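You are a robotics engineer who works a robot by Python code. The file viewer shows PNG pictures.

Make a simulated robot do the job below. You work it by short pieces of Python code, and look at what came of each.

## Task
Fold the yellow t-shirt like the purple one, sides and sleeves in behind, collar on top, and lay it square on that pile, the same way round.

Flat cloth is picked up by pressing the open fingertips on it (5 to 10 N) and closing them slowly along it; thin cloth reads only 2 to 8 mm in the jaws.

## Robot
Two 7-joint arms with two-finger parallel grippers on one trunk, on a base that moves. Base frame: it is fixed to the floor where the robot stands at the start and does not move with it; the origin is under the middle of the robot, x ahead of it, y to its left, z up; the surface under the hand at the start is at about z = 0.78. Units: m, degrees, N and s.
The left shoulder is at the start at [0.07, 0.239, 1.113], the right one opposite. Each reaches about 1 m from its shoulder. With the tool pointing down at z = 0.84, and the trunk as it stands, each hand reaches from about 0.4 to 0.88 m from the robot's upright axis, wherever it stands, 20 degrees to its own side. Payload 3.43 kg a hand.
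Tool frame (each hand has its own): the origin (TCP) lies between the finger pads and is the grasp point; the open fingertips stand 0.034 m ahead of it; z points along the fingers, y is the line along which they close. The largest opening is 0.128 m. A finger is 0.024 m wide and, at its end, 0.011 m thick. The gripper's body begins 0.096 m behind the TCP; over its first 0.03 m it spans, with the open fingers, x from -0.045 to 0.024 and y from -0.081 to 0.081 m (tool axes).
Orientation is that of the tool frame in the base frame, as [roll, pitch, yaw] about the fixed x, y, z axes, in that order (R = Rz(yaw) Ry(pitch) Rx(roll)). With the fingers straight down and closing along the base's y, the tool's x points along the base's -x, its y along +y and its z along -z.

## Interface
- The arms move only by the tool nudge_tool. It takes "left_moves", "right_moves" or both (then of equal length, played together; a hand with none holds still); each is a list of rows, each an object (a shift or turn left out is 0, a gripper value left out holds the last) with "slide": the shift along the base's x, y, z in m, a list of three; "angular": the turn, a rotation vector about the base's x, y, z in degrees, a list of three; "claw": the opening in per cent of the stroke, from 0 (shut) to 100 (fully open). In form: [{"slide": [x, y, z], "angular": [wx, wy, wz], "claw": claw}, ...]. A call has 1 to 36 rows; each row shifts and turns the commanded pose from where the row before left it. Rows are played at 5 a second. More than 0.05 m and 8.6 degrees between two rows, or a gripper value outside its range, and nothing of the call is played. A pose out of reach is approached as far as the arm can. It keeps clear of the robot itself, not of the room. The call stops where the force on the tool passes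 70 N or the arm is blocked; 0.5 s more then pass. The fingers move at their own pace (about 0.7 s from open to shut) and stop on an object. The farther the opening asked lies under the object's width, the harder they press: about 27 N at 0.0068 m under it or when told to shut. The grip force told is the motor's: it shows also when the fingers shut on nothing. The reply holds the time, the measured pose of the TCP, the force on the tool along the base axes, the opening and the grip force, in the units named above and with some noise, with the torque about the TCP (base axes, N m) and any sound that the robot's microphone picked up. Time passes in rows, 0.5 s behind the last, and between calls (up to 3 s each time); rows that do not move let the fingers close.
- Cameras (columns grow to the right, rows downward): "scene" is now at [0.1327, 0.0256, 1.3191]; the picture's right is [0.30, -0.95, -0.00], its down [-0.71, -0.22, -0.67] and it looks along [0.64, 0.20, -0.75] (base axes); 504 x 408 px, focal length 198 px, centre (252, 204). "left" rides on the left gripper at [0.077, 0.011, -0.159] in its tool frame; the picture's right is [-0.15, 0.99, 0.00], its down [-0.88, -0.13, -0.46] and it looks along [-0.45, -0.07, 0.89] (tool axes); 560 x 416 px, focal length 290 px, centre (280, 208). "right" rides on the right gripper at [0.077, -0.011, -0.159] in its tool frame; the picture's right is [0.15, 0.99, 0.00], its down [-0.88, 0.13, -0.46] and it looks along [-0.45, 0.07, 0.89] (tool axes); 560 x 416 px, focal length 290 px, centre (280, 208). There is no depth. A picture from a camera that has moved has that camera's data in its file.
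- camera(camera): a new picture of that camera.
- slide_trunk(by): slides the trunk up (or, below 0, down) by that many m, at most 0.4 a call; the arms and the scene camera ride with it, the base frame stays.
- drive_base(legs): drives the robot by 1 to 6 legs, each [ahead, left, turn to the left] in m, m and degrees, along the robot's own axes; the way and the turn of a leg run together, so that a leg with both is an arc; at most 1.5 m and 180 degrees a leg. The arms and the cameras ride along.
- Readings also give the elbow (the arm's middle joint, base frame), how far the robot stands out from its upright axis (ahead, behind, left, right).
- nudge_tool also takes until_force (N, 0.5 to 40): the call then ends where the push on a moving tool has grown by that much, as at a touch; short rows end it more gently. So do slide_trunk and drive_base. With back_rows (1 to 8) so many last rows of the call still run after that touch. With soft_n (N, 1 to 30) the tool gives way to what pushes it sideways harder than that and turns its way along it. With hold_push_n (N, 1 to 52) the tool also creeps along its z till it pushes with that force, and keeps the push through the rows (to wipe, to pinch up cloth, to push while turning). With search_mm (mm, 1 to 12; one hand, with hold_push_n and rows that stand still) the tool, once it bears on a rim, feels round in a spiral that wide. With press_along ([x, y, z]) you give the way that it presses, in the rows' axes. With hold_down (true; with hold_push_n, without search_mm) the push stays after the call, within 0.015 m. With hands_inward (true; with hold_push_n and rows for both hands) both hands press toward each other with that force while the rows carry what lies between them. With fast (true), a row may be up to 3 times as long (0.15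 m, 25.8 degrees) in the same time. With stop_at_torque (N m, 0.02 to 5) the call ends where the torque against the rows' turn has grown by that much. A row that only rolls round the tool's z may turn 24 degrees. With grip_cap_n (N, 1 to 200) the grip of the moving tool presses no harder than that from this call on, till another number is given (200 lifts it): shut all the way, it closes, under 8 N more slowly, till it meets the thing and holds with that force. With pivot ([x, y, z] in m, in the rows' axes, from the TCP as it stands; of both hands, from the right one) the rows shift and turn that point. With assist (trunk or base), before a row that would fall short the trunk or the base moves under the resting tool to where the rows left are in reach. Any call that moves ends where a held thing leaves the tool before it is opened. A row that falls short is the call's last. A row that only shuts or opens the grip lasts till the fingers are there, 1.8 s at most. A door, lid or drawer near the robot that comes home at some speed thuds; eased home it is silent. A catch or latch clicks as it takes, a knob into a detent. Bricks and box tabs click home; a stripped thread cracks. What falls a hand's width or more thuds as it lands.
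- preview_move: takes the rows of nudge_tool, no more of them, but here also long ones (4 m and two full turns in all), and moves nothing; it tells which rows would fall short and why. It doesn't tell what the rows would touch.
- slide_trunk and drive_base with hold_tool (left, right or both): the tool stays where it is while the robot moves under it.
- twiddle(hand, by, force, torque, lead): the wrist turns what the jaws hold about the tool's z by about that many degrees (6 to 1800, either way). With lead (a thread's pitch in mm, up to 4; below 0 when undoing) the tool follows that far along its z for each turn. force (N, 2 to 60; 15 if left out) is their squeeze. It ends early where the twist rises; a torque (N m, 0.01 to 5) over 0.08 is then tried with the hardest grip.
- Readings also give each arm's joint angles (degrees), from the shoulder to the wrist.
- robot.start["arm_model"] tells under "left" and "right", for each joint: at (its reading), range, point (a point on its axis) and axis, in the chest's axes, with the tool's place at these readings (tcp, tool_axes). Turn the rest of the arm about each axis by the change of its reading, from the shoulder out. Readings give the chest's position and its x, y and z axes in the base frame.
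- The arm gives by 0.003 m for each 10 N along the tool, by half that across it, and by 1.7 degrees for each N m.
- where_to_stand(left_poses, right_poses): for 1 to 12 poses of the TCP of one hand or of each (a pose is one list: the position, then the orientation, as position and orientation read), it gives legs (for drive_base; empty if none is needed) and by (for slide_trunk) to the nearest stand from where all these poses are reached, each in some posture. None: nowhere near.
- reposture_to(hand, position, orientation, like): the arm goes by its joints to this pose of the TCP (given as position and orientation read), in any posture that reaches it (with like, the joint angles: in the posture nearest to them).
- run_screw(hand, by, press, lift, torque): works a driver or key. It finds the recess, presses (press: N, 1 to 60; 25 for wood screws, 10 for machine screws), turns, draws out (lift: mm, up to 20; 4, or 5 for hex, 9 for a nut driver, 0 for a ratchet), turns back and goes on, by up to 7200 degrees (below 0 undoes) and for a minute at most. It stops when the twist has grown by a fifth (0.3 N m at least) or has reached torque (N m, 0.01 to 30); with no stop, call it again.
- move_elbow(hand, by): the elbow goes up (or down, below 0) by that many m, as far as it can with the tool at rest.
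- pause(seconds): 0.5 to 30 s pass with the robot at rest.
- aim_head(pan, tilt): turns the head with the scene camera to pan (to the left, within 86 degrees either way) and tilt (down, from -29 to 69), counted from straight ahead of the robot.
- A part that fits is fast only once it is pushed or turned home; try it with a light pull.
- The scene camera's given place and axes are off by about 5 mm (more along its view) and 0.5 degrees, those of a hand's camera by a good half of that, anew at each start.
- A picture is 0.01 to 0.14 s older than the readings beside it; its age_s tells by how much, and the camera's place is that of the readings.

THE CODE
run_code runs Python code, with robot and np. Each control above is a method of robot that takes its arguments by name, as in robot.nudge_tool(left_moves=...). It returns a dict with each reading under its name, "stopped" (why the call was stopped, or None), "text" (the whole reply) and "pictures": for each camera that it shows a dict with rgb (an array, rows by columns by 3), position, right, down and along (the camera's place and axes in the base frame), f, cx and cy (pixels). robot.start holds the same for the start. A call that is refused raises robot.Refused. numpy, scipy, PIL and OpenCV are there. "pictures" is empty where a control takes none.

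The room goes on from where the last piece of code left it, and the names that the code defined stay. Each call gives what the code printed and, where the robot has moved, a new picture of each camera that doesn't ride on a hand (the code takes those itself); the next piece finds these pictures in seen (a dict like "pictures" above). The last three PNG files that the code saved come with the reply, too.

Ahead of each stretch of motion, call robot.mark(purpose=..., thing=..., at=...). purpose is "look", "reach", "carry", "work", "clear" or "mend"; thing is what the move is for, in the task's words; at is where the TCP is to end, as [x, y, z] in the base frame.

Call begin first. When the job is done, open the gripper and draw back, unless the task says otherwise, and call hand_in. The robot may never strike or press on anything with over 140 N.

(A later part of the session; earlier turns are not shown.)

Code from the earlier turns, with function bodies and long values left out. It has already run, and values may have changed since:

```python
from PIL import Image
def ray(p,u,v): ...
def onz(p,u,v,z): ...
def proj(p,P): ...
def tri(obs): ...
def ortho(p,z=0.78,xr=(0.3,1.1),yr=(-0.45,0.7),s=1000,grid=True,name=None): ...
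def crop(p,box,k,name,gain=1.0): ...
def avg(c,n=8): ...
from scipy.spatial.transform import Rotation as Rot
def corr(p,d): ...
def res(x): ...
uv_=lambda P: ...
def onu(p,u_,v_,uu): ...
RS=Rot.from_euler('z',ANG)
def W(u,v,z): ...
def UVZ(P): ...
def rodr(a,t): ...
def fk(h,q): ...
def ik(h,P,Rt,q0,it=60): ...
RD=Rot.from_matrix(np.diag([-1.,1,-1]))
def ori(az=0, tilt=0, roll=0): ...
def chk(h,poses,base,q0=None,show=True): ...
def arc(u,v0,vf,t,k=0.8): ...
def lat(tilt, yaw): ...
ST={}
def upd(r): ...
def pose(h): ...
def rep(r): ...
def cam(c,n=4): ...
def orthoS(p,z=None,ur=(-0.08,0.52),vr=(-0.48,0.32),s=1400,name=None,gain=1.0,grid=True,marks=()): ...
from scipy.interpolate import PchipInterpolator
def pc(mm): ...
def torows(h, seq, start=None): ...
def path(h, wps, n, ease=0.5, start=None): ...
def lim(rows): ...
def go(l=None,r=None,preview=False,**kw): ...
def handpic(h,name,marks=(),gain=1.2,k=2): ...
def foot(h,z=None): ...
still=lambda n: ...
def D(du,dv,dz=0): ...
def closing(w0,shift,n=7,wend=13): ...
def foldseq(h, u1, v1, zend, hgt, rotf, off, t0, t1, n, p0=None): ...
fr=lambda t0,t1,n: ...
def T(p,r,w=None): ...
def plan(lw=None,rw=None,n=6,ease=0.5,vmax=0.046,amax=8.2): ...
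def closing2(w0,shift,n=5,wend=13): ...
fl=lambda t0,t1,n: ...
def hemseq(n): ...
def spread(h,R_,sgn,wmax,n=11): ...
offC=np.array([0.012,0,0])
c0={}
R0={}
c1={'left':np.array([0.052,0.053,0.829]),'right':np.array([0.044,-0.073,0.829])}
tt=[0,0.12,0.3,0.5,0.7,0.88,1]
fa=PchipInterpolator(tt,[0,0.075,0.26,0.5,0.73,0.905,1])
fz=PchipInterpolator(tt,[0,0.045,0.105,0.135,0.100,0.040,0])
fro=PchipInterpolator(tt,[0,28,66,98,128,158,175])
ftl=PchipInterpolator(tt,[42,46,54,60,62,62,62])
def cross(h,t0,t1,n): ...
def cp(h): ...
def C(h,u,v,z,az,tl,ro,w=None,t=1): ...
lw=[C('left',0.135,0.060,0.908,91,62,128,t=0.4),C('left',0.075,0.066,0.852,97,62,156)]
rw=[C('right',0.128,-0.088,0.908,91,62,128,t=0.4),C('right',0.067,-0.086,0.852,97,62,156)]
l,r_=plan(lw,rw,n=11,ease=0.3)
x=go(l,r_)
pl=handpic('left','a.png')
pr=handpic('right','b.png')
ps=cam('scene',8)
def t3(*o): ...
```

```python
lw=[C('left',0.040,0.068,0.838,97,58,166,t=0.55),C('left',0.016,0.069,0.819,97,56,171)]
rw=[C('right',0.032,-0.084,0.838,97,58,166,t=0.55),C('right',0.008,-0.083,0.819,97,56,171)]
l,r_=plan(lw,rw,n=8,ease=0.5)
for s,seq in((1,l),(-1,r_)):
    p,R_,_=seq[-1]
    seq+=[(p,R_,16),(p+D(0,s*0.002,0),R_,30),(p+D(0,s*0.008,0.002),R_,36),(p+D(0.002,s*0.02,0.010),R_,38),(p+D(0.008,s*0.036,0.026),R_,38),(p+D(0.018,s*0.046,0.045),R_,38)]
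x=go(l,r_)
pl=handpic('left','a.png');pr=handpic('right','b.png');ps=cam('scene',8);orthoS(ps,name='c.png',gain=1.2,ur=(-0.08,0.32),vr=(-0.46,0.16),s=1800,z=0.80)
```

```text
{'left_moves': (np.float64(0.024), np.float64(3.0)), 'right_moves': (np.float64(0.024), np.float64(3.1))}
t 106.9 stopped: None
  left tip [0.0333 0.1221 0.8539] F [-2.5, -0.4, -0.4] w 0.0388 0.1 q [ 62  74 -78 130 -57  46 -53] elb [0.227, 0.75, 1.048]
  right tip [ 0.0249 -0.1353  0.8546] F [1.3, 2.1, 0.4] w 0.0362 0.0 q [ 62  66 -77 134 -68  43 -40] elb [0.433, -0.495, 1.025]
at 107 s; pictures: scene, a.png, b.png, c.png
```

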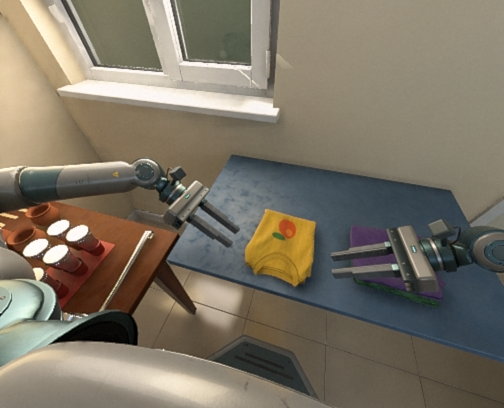

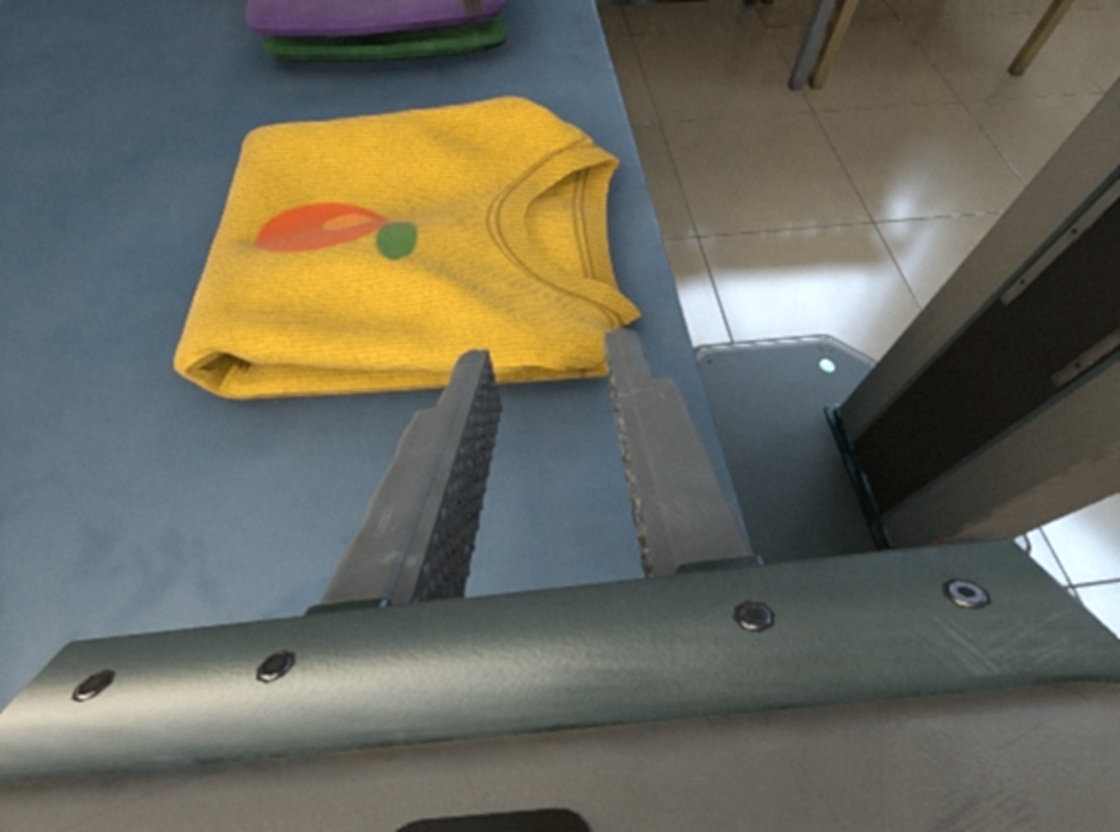

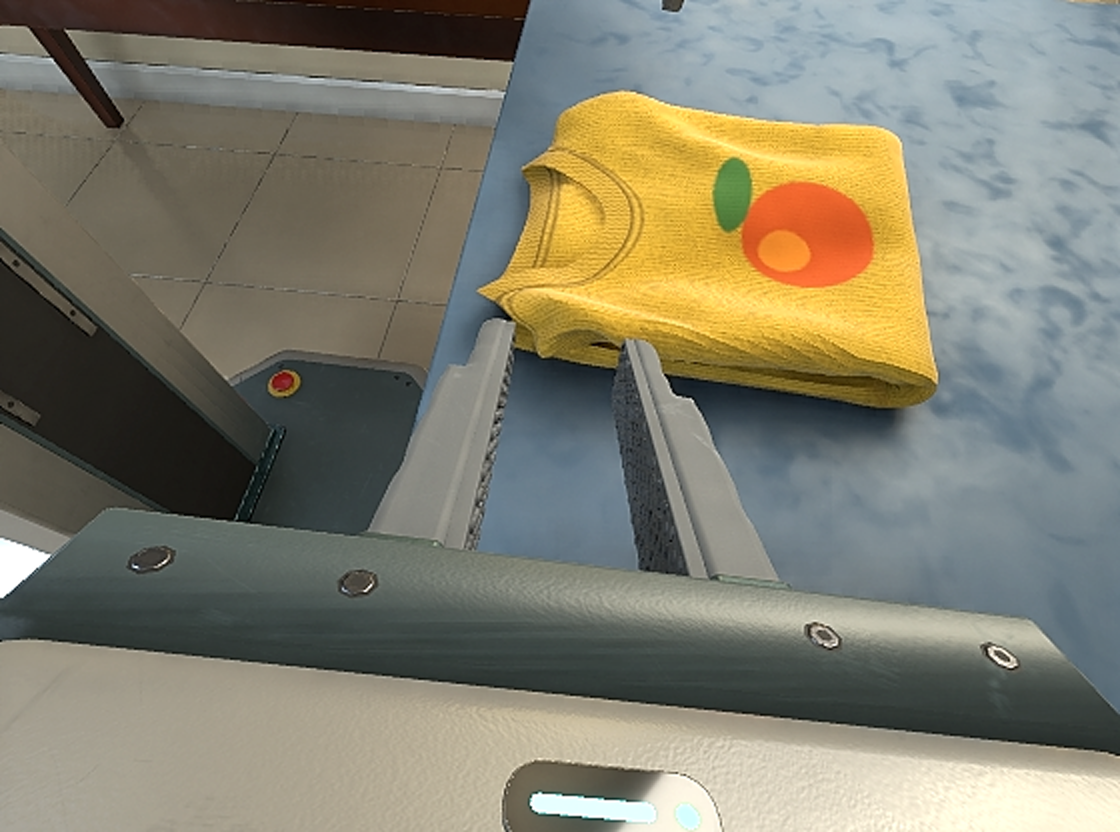

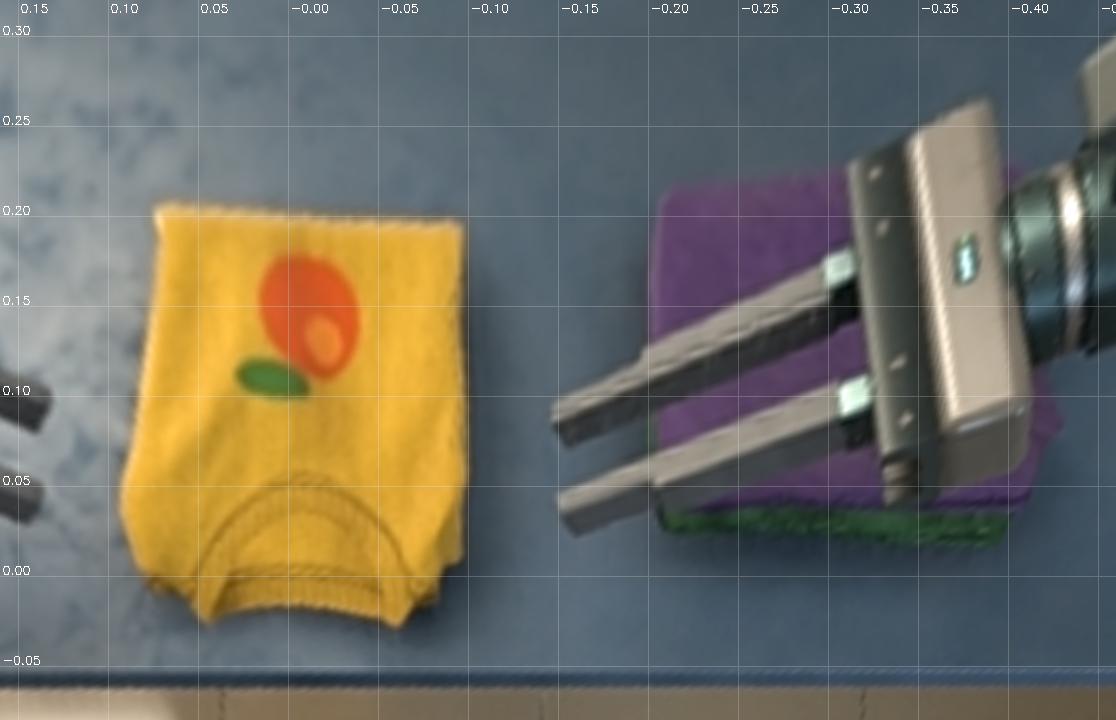

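```python
print('nose L',t3((pl,175/2,362/2),(pr,893/2,133/2)),'nose R',t3((pl,246/2,135/2),(pr,938/2,378/2)))
print('tip R',t3((pl,619/2,161/2),(pr,477/2,291/2)),'tip L',t3((pl,640/2,316/2),(pr,522/2,171/2)))
print('leaf',t3((pl,397/2,240/2),(pr,732/2,194/2)),'neck',t3((pl,487/2,215/2),(pr,645/2,212/2)))
print('rack legs',UVZ(onz(pl,800/2,88/2,0)),UVZ(onz(pl,1018/2,73/2,0)))
def pk(h,psi,beta=7,al=20):
    # packet turned by psi; wrist leans outward by al and toward the closed end by beta
    s=1 if h=='left' else -1
    return RS*Rot.from_euler('z',psi,degrees=True)*Rot.from_euler('y',beta,degrees=True)*Rot.from_euler('x',-s*al,degrees=True)*Rot.from_euler('z',s*90,degrees=True)*RD
def pp(h,u,v,z,psi,half=0.066,**k):
    s=1 if h=='left' else -1;a=np.radians(psi)
    return W(u-s*half*np.sin(a),v+s*half*np.cos(a),z),pk(h,psi,**k)
key=[(0.186,-0.011,0.79,-3),(0.14,-0.04,0.98,10),(0.115,-0.2,1.07,55),(0.114,-0.42,1.05,92),(0.114,-0.31,0.97,92),(0.114,-0.22,0.83,92)]
for bv,dz in((-0.2,0.12),(-0.24,0.17)):
    b=W(-0.36,bv,0);base=(b[0],b[1],7.4,dz);print(base)
    for h in('left','right'): chk(h,[pp(h,*k) for k in key],base,ST[h+'_joint angles'])
print(UVZ(np.array(ST['chest position'])))
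```

```text
nose L (array([0.1935, 0.0735, 0.813 ]), [[3.8, 0.8], [2.8, -1.1]]) nose R (array([ 0.19  , -0.0921,  0.807 ]), [[1.7, 0.7], [2.4, -0.4]])
tip R (array([-0.0269, -0.0595,  0.7973]), [[1.6, -0.5], [1.9, 0.6]]) tip L (array([-0.0209,  0.0485,  0.7854]), [[2.0, -0.5], [1.7, 0.5]])
leaf (array([0.0995, 0.0096, 0.8133]), [[1.9, 0.2], [1.8, -0.2]]) neck (array([ 0.0541, -0.0067,  0.8106]), [[1.4, -0.0], [1.4, 0.1]])
rack legs [-0.8711 -1.3591  0.    ] [-1.5597 -1.3601  0.    ]
(np.float64(0.12882275135352908), np.float64(-0.0798179952001144), 7.4, 0.12)
left [0.189 0.055 0.79 ] [ 66  53 -84  97 -86  70 -52] 0.0 0.0 elb [0.33 0.56 1.12] wr [0.58 0.35 1.04]
left [0.129 0.025 0.98 ] [ 83  61 -82 121 -78  77 -20] 0.0 0.0 elb [0.3  0.6  1.21] wr [0.5  0.33 1.23]
left [ 0.061 -0.162  1.07 ] [105  34 -88 141 -92  75  76] 0.0 0.0 elb [0.43 0.45 1.33] wr [0.36 0.12 1.32]
left [ 0.048 -0.422  1.05 ] [114 -14 -96 110 -92  77 128] 0.0 0.0 elb [0.44 0.11 1.4 ] wr [ 0.31 -0.19  1.3 ]
left [ 0.048 -0.312  0.97 ] [ 100   -2 -100  128 -108   84  135] 0.0 0.0 elb [0.49 0.19 1.31] wr [ 0.31 -0.08  1.22]
left [ 0.048 -0.222  0.83 ] [  75   13 -106  134 -134   93  128] 0.0 0.0 elb [0.47 0.3  1.12] wr [0.31 0.01 1.08]
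right [ 0.183 -0.077  0.79 ] [ 71  10 -93  88 -98  65 -10] 0.0 0.0 elb [ 0.47 -0.29  1.09] wr [0.56 0.03 1.04]
right [ 0.151 -0.105  0.98 ] [ 90  15 -90  99 -78  72 -17] 0.0 0.0 elb [ 0.49 -0.32  1.23] wr [0.55 0.01 1.23]
right [ 0.169 -0.238  1.07 ] [105  21 -99  90 -55  89 -77] 0.0 0.0 elb [ 0.47 -0.36  1.34] wr [ 0.62 -0.06  1.32]
right [ 0.18  -0.418  1.05 ] [ 108   33 -108   95  -62   99 -123] 0.0 0.0 elb [ 0.43 -0.45  1.34] wr [ 0.63 -0.18  1.3 ]
right [ 0.18  -0.308  0.97 ] [  99   21 -106   91  -66   92 -115] 0.0 0.0 elb [ 0.47 -0.36  1.29] wr [ 0.63 -0.07  1.22]
right [ 0.18  -0.218  0.83 ] [  83    8 -104   78  -77   88 -113] 0.0 0.0 elb [ 0.49 -0.27  1.18] wr [0.63 0.02 1.08]
(np.float64(0.1342832419648477), np.float64(-0.11944353043036332), 7.4, 0.17)
left [0.189 0.055 0.79 ] [ 60  54 -83  91 -86  68 -60] 0.0 0.0 elb [0.31 0.57 1.15] wr [0.58 0.39 1.04]
left [0.129 0.025 0.98 ] [ 75  65 -80 119 -82  75 -27] 0.0 0.0 elb [0.27 0.61 1.24] wr [0.5  0.37 1.23]
left [ 0.061 -0.162  1.07 ] [  95   41  -88  144 -100   77   73] 0.007 1.0 elb [0.41 0.49 1.32] wr [0.36 0.16 1.32]
left [ 0.048 -0.422  1.05 ] [ 106  -10  -98  117 -101   81  133] 0.0 0.0 elb [0.47 0.13 1.39] wr [ 0.31 -0.15  1.3 ]
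left [ 0.048 -0.312  0.97 ] [  91    4 -103  133 -117   88  135] 0.0 0.0 elb [0.5  0.23 1.29] wr [ 0.31 -0.04  1.22]
left [ 0.048 -0.222  0.83 ] [  66   21 -106  134 -144   93  120] 0.0 0.0 elb [0.44 0.36 1.11] wr [0.31 0.05 1.08]
right [ 0.183 -0.077  0.79 ] [  66    4  -93   78 -101   63  -13] 0.0 0.0 elb [ 0.46 -0.24  1.11] wr [0.56 0.07 1.04]
right [ 0.151 -0.105  0.98 ] [ 85   9 -91  94 -83  71 -16] 0.0 0.0 elb [ 0.49 -0.28  1.24] wr [0.55 0.05 1.23]
right [ 0.169 -0.238  1.07 ] [ 99  16 -98  89 -60  86 -75] 0.0 0.0 elb [ 0.48 -0.33  1.35] wr [ 0.62 -0.02  1.32]
right [ 0.18  -0.418  1.05 ] [ 102   29 -107   94  -66   95 -119] 0.0 0.0 elb [ 0.45 -0.42  1.36] wr [ 0.63 -0.14  1.3 ]
right [ 0.18  -0.308  0.97 ] [  93   16 -105   87  -70   90 -113] 0.0 0.0 elb [ 0.49 -0.33  1.3 ] wr [ 0.63 -0.03  1.22]
right [ 0.18  -0.218  0.83 ] [  77    2 -103   69  -81   87 -115] 0.0 0.0 elb [ 0.48 -0.23  1.18] wr [0.63 0.06 1.08]
[-0.359  -0.0313  1.1115]
at 107 s; pictures: none, as the robot has not moved
```

```python
robot.mark(purpose='reach',thing='folded end of the yellow t-shirt',at=W(0.18,0.055,0.825).tolist())
x=rep(robot.slide_trunk(by=0.12,hold_tool='both'))
x=rep(robot.drive_base(legs=[[-0.005,-0.17,0]],hold_tool='both'))
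print(UVZ(np.array(ST['chest position'])),ST['robot x, y, heading'])
ps=cam('scene',8);orthoS(ps,name='c.png',gain=1.2,ur=(-0.08,0.32),vr=(-0.46,0.16),s=1800,z=0.805)
```

```text
t 109.5 stopped: None
  left tip [0.0329 0.1221 0.8536] F [-2.8, 0.0, 0.3] w 0.0388 0.0 q [ 52  69 -84 122 -60  39 -67] elb [0.239, 0.737, 1.121]
  right tip [ 0.025  -0.1357  0.8538] F [0.9, 2.1, 0.8] w 0.0362 0.0 q [ 51  63 -82 125 -72  37 -53] elb [0.427, -0.481, 1.092]
t 113.7 stopped: None
  left tip [0.0332 0.1259 0.8536] F [-2.9, 0.2, -0.1] w 0.0388 0.0 q [ 46  81 -77 105 -40  59 -96] elb [0.18, 0.59, 1.169]
  right tip [ 0.0257 -0.132   0.8543] F [1.5, 1.2, 0.7] w 0.0362 0.0 q [  54   39  -86  124 -104   36  -15] elb [0.537, -0.515, 1.026]
[-0.364  -0.1981  1.2326] [0.1181, -0.0792, 7.3]
at 114 s; pictures: scene, c.png
```

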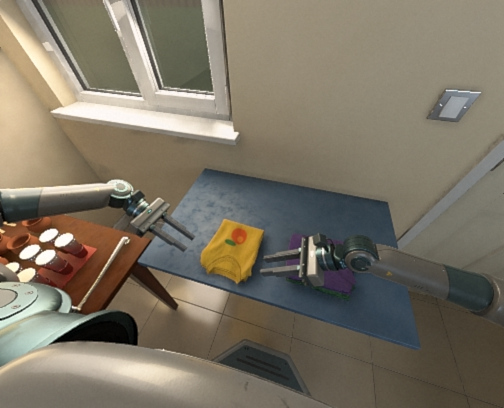

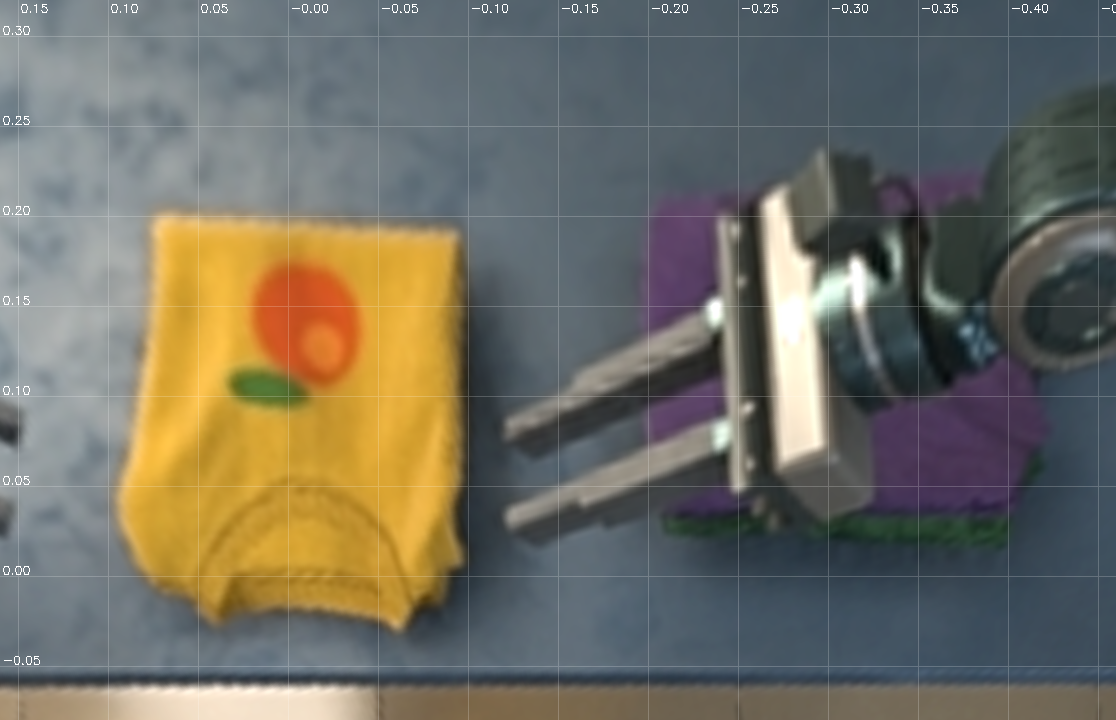

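```python
PSI=-2.7;HALF=0.063
def PW(h,t,u,v,z,psi,w=None,**k):
    k.setdefault('half',HALF);k.setdefault('beta',6)
    p,R_=pp(h,u,v,z,psi,**k);return (t,p,R_,w)
g=(0.181,-0.009)
lw=[PW('left',0.6,0.15,-0.005,0.872,PSI,44,al=30,half=0.08,beta=3),PW('left',1,*g,0.832,PSI,44)]
rw=[PW('right',0.6,0.15,-0.005,0.872,PSI,44,al=30,half=0.08,beta=3),PW('right',1,*g,0.832,PSI,44)]
l,r_=plan(lw,rw,n=11)
key=[(0.181,-0.009,0.79,PSI),(0.14,-0.02,0.93,0),(0.12,-0.06,1.03,15),(0.115,-0.22,1.07,55),(0.114,-0.44,1.06,92),(0.114,-0.40,1.0,92),(0.114,-0.31,0.95,92),(0.114,-0.22,0.83,92)]
x=go(l+[PW('left',0,*k)[1:] for k in key],r_+[PW('right',0,*k)[1:] for k in key],preview=True)
if 'every row' in x['text']:
    x=go(l,r_)
    pl=handpic('left','a.png',foot('left',0.79));pr=handpic('right','b.png',foot('right',0.79))
    a=orthoS(pl,ur=(0.05,0.27),vr=(-0.12,0.10),s=2500,gain=1.2,z=0.80,marks=[uv_(q) for q in foot('left')+foot('right')]);b=orthoS(pr,ur=(0.05,0.27),vr=(-0.12,0.10),s=2500,gain=1.1,z=0.80,marks=[uv_(q) for q in foot('left')+foot('right')])
    Image.fromarray(np.hstack([a,b])).save('c.png')
```

```text
{'left_moves': (np.float64(0.266), np.float64(40.0)), 'right_moves': (np.float64(0.175), np.float64(40.0))}
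every row is in reach
{'left_moves': (np.float64(0.025), np.float64(5.0)), 'right_moves': (np.float64(0.024), np.float64(4.9))}
t 117.2 stopped: None
  left tip [0.1838 0.0524 0.8323] F [-1.2, 0.2, 0.4] w 0.0448 0.0 q [ 69  55 -83 102 -85  73 -48] elb [0.372, 0.527, 1.137]
  right tip [ 0.1783 -0.0723  0.8318] F [0.4, 0.3, 0.9] w 0.0422 0.1 q [ 74  11 -90  92 -98  68  -8] elb [0.635, -0.307, 1.113]
at 117 s; pictures: scene, a.png, b.png, c.png
```

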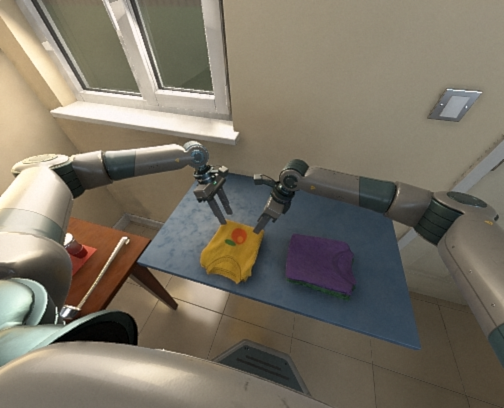

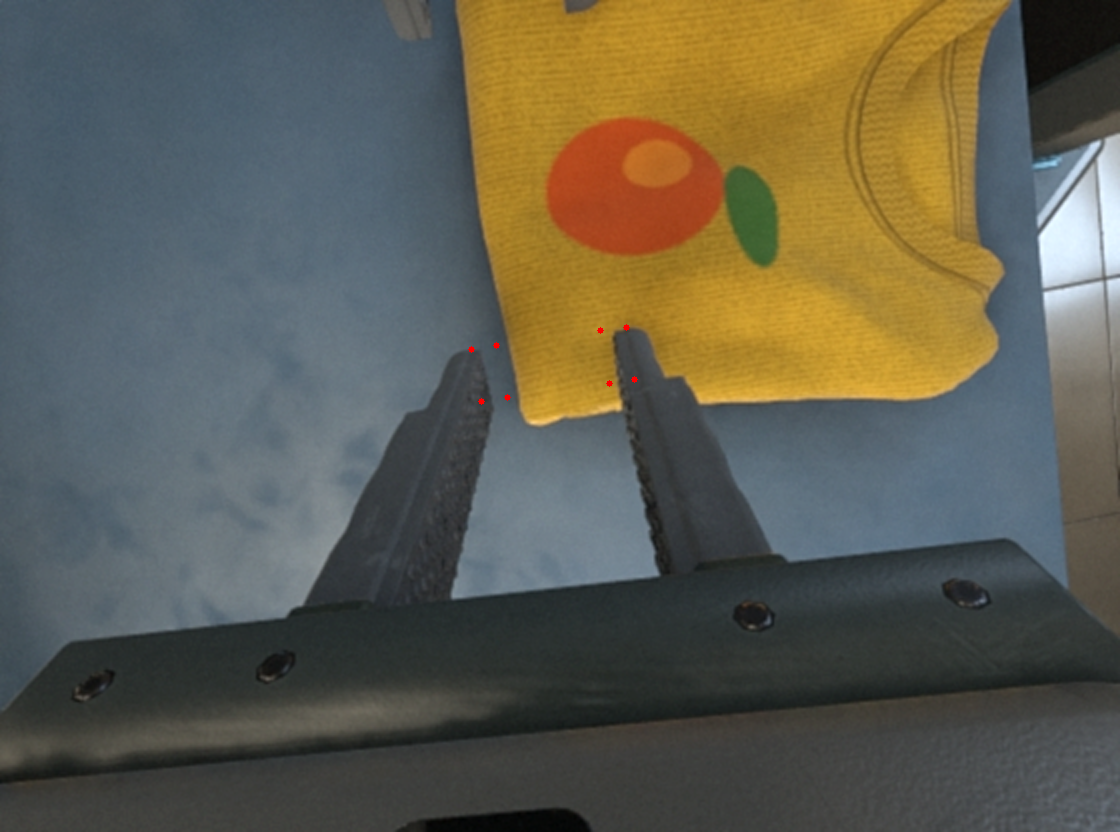

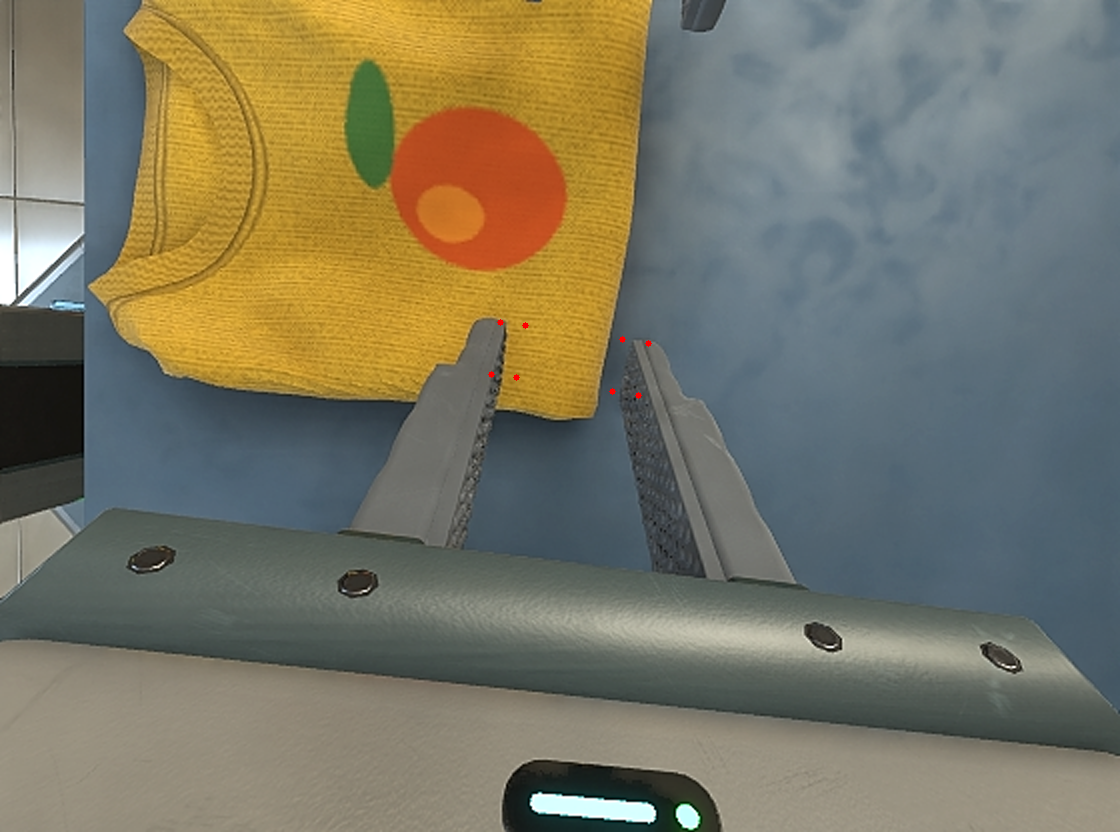

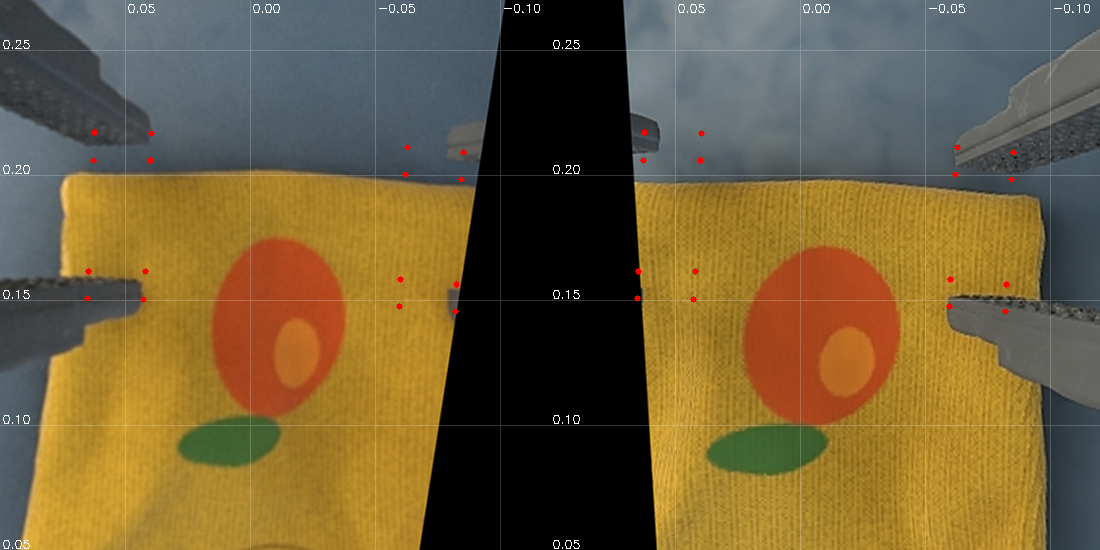

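```python
g=(0.185,-0.009)
l,r_=plan([PW('left',1,*g,0.7925,PSI)],[PW('right',1,*g,0.7925,PSI)],n=6)
x=go(l,r_)
x=rep(robot.nudge_tool(left_moves=still(6),right_moves=still(6),hold_push_n=7,press_along=[0,0,-1]))
print(ST['left_torque'],ST['right_torque'])
for h in('left','right'): print(h,np.round([q[2] for q in foot(h)],4))
pl=handpic('left','a.png');pr=handpic('right','b.png')
```

```text
{'left_moves': (np.float64(0.008), np.float64(0.0)), 'right_moves': (np.float64(0.008), np.float64(0.0))}
t 119.0 stopped: None
  left tip [0.188  0.0537 0.7929] F [-1.2, 0.2, 1.1] w 0.0448 0.1 q [ 66  53 -83  99 -87  70 -50] elb [0.375, 0.52, 1.119]
  right tip [ 0.1818 -0.0723  0.7929] F [1.0, 0.9, 1.2] w 0.0424 0.2 q [ 71  11 -92  88 -99  65 -10] elb [0.628, -0.303, 1.091]
t 120.8 stopped: None
  left tip [0.1887 0.0545 0.7881] F [-1.3, 0.3, 6.2] w 0.0448 0.7 q [ 65  53 -83  98 -87  70 -51] elb [0.375, 0.519, 1.117]
  right tip [ 0.1818 -0.0722  0.7887] F [1.2, 0.1, 5.4] w 0.0422 0.0 q [  71   10  -92   88 -100   65  -10] elb [0.627, -0.302, 1.0891]
[-0.18, -0.07, 0.13] [-0.09, 0.23, 0.09]
left [0.7817 0.7899 0.7806 0.7888 0.7863 0.7945 0.7875 0.7957]
right [0.7868 0.795  0.7879 0.7962 0.7825 0.7907 0.7813 0.7895]
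at 121 s; pictures: scene, a.png, b.png
```

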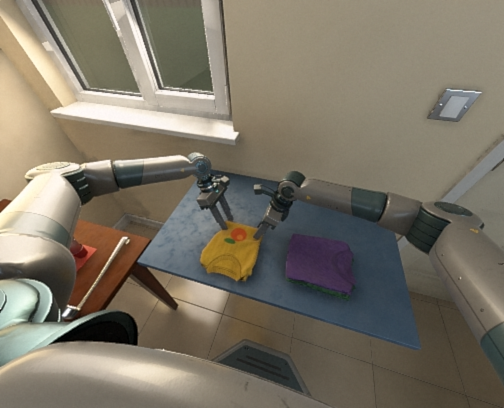

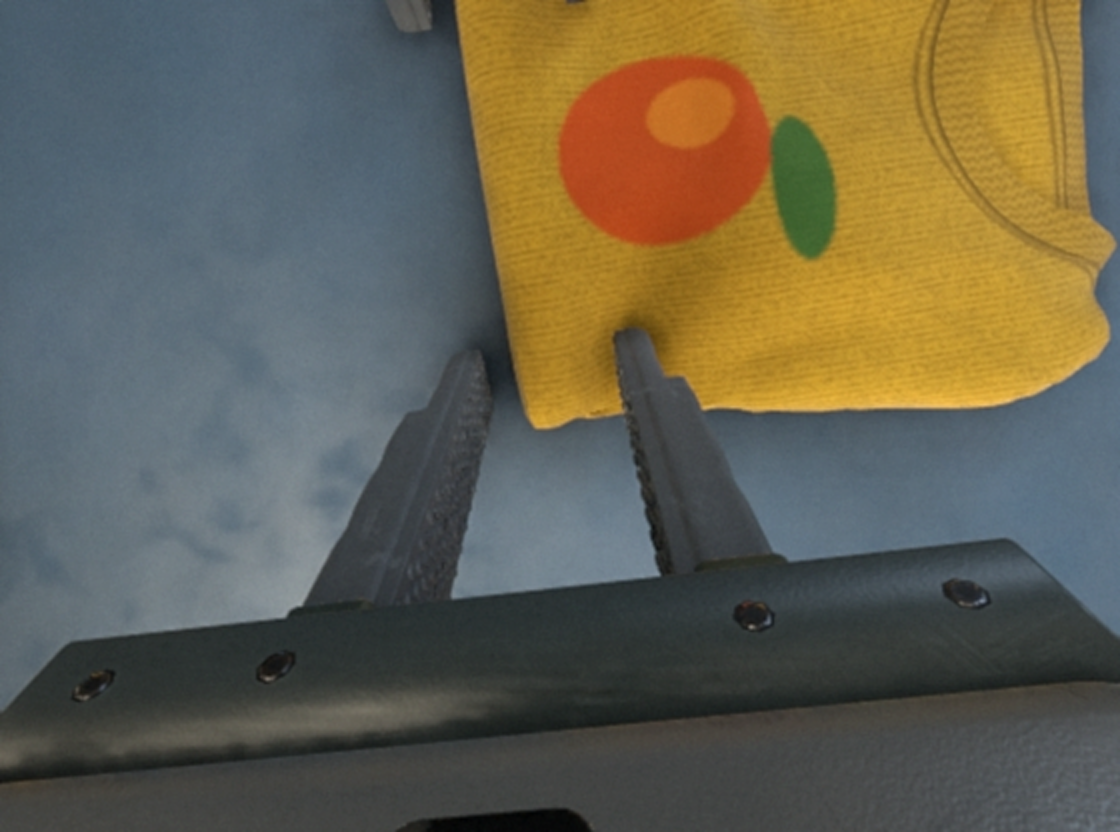

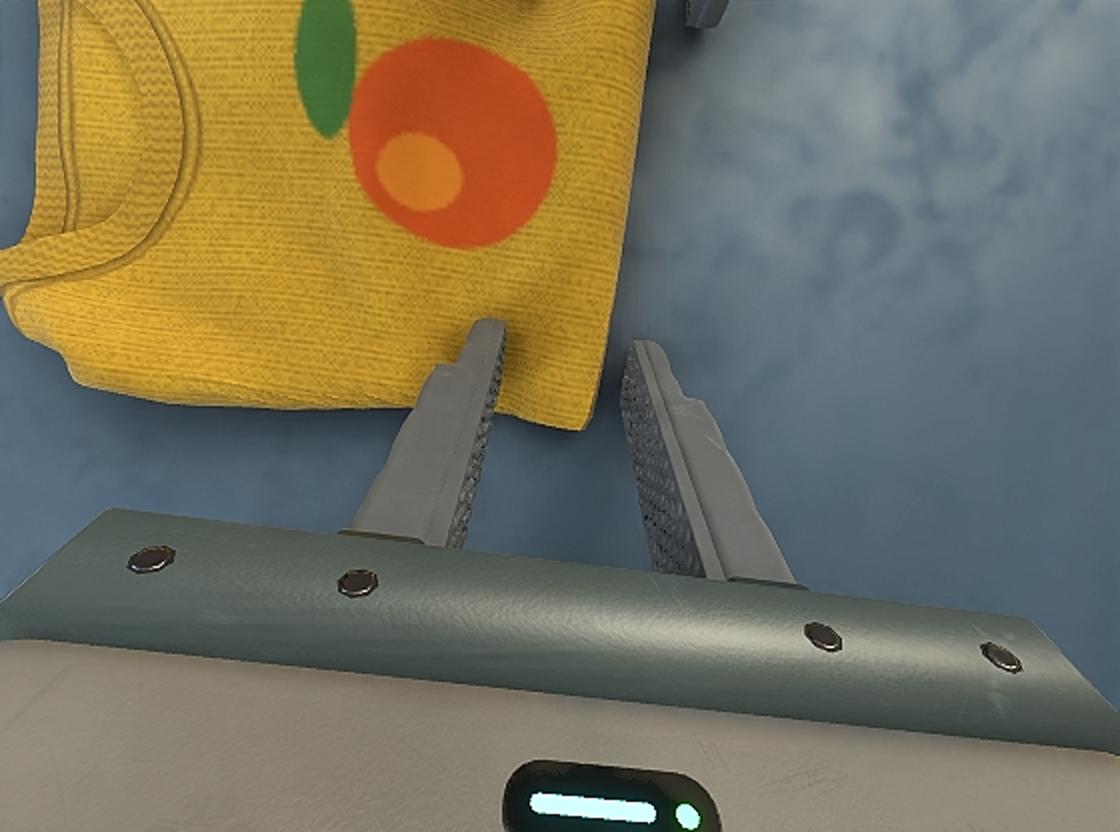

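```python
ax=(RS*Rot.from_euler('z',PSI,degrees=True)*Rot.from_euler('y',6,degrees=True)).apply([-1,0,0])
x=rep(robot.nudge_tool(left_moves=closing2(45,ax*0.016,n=8,wend=15),right_moves=closing2(43,ax*0.015,n=8,wend=15),hold_push_n=7,press_along=[0,0,-1]))
pl=handpic('left','a.png');pr=handpic('right','b.png');ps=cam('scene',8);orthoS(ps,name='c.png',gain=1.2,ur=(-0.08,0.32),vr=(-0.46,0.16),s=1800,z=0.805)
```

```text
t 123.4 stopped: None
  left tip [0.1736 0.0555 0.7902] F [0.5, 0.1, 6.5] w 0.0076 24.7 q [ 65  55 -83 101 -88  69 -49] elb [0.3641, 0.527, 1.118]
  right tip [ 0.168  -0.0712  0.7905] F [2.3, 1.5, 7.1] w 0.0079 21.6 q [  70   11  -92   91 -101   65   -8] elb [0.626, -0.306, 1.088]
at 123 s; pictures: scene, a.png, b.png, c.png
```

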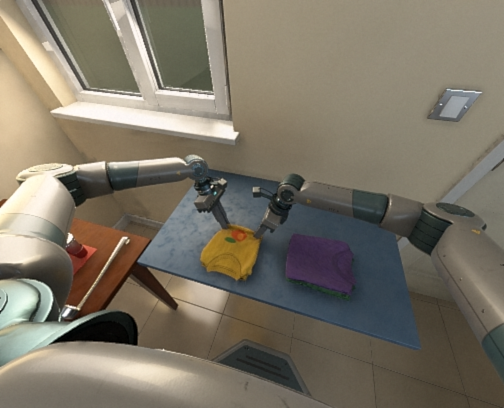

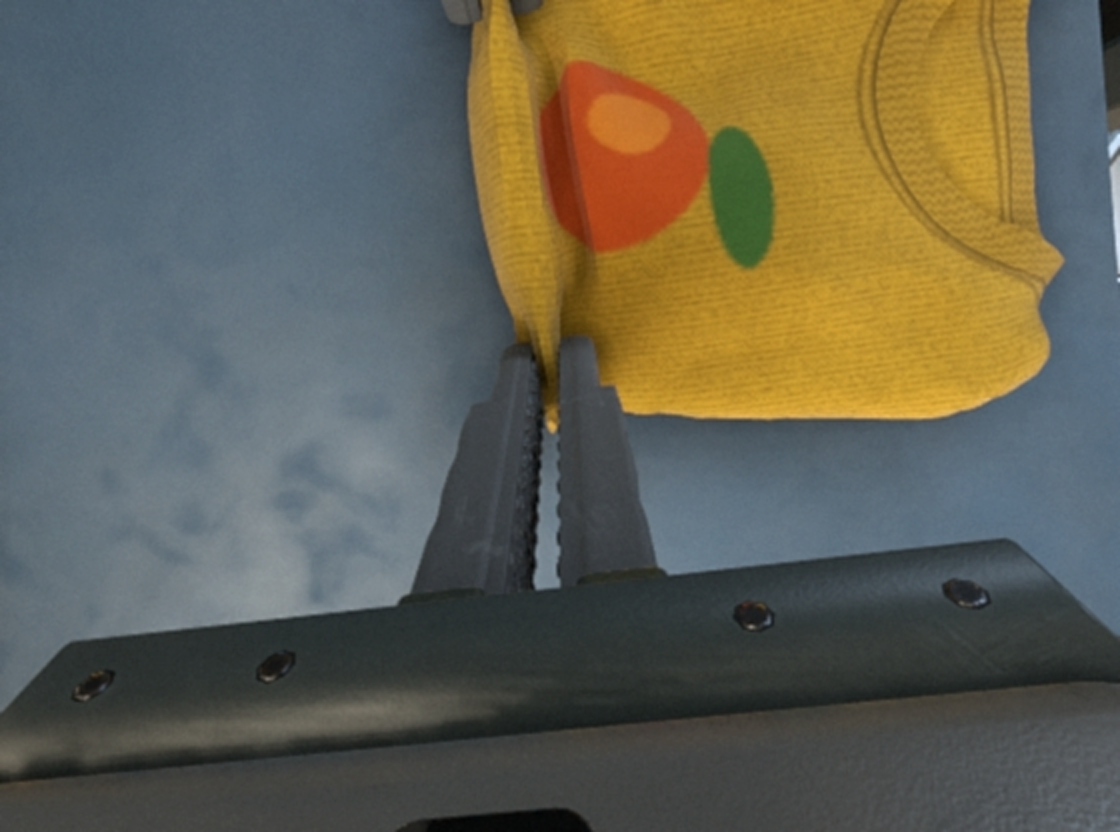

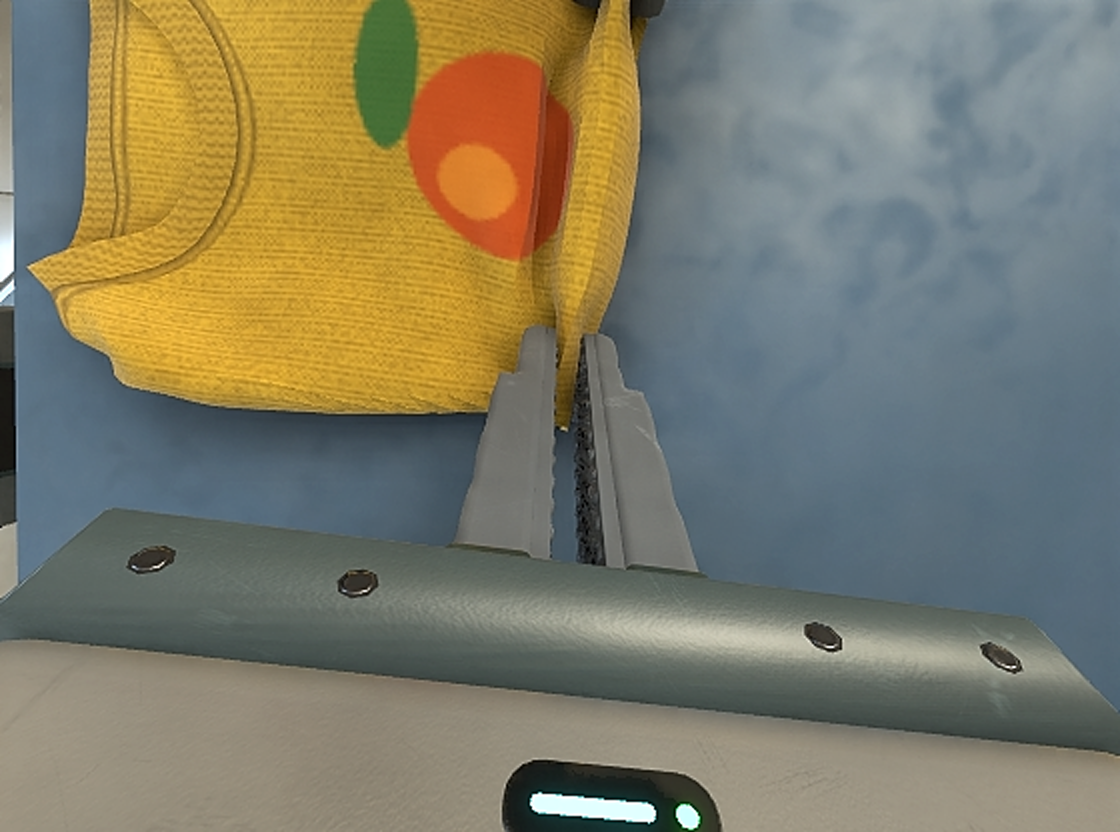

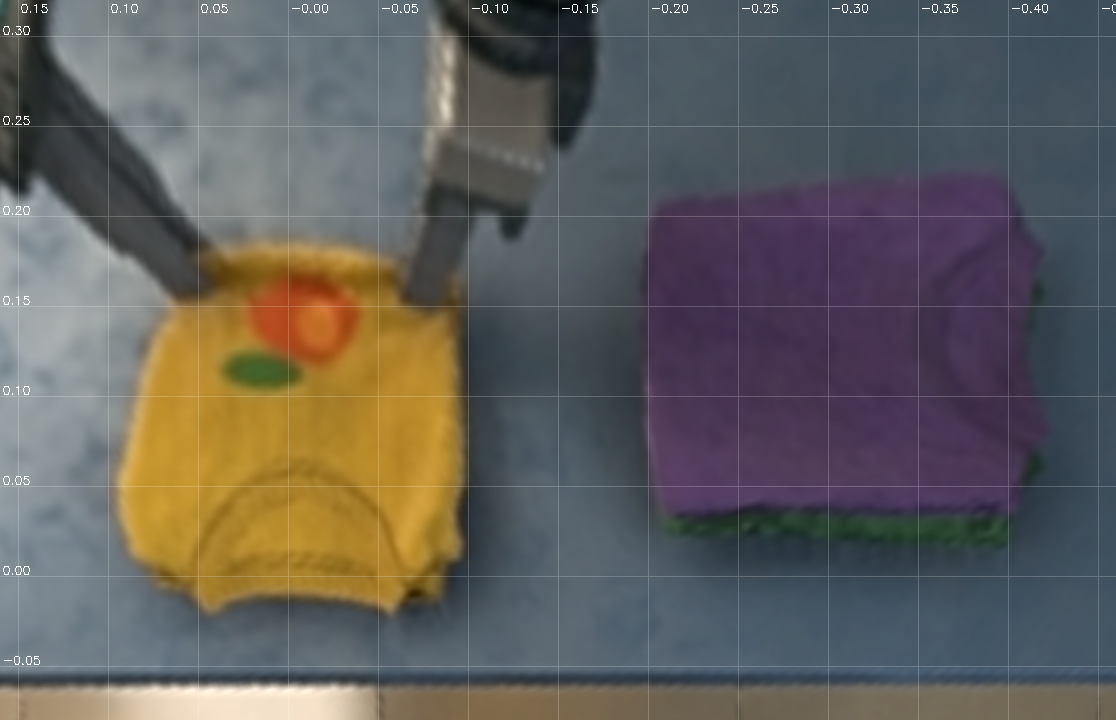

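```python
robot.mark(purpose='carry',thing='folded yellow t-shirt onto the purple pile',at=W(0.111,-0.225,0.865).tolist())
pL,pR=pose('left')[0],pose('right')[0];HALF=np.linalg.norm(pL-pR)/2;print(HALF,UVZ((pL+pR)/2))
keys=[(0.17,0.150,-0.012,0.885,PSI),(0.33,0.125,-0.03,0.99,0),(0.46,0.118,-0.085,1.055,16),(0.72,0.118,-0.27,1.075,62),(1,0.121,-0.425,1.065,92.3)]
lw=[PW('left',*k) for k in keys];rw=[PW('right',*k) for k in keys]
l,r_=plan(lw,rw,n=36,ease=0.5)
x=go(l,r_,preview=True)
if 'every row' in x['text']:
    x=go(l,r_)
    pl=handpic('left','a.png');pr=handpic('right','b.png');ps=cam('scene',8);crop(ps,(260,100,460,330),4,'c.png',1.3)
```

```text
0.06339983987140665 [ 0.1708 -0.0079  0.7903]
{'left_moves': (np.float64(0.033), np.float64(6.1)), 'right_moves': (np.float64(0.025), np.float64(6.1))}
every row is in reach
{'left_moves': (np.float64(0.033), np.float64(6.1)), 'right_moves': (np.float64(0.025), np.float64(6.1))}
t 132.0 stopped: None
  left tip [ 0.0564 -0.4281  1.0619] F [0.2, 0.6, -0.5] w 0.0067 22.8 q [103 -14 -86 106 -98  93 124] elb [0.571, 0.087, 1.326]
  right tip [ 0.1828 -0.423   1.0613] F [-0.6, 0.0, 0.3] w 0.0066 19.0 q [ 106   34 -101   93  -64  103 -123] elb [0.607, -0.474, 1.328]
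at 133 s; pictures: scene, a.png, b.png, c.png
```

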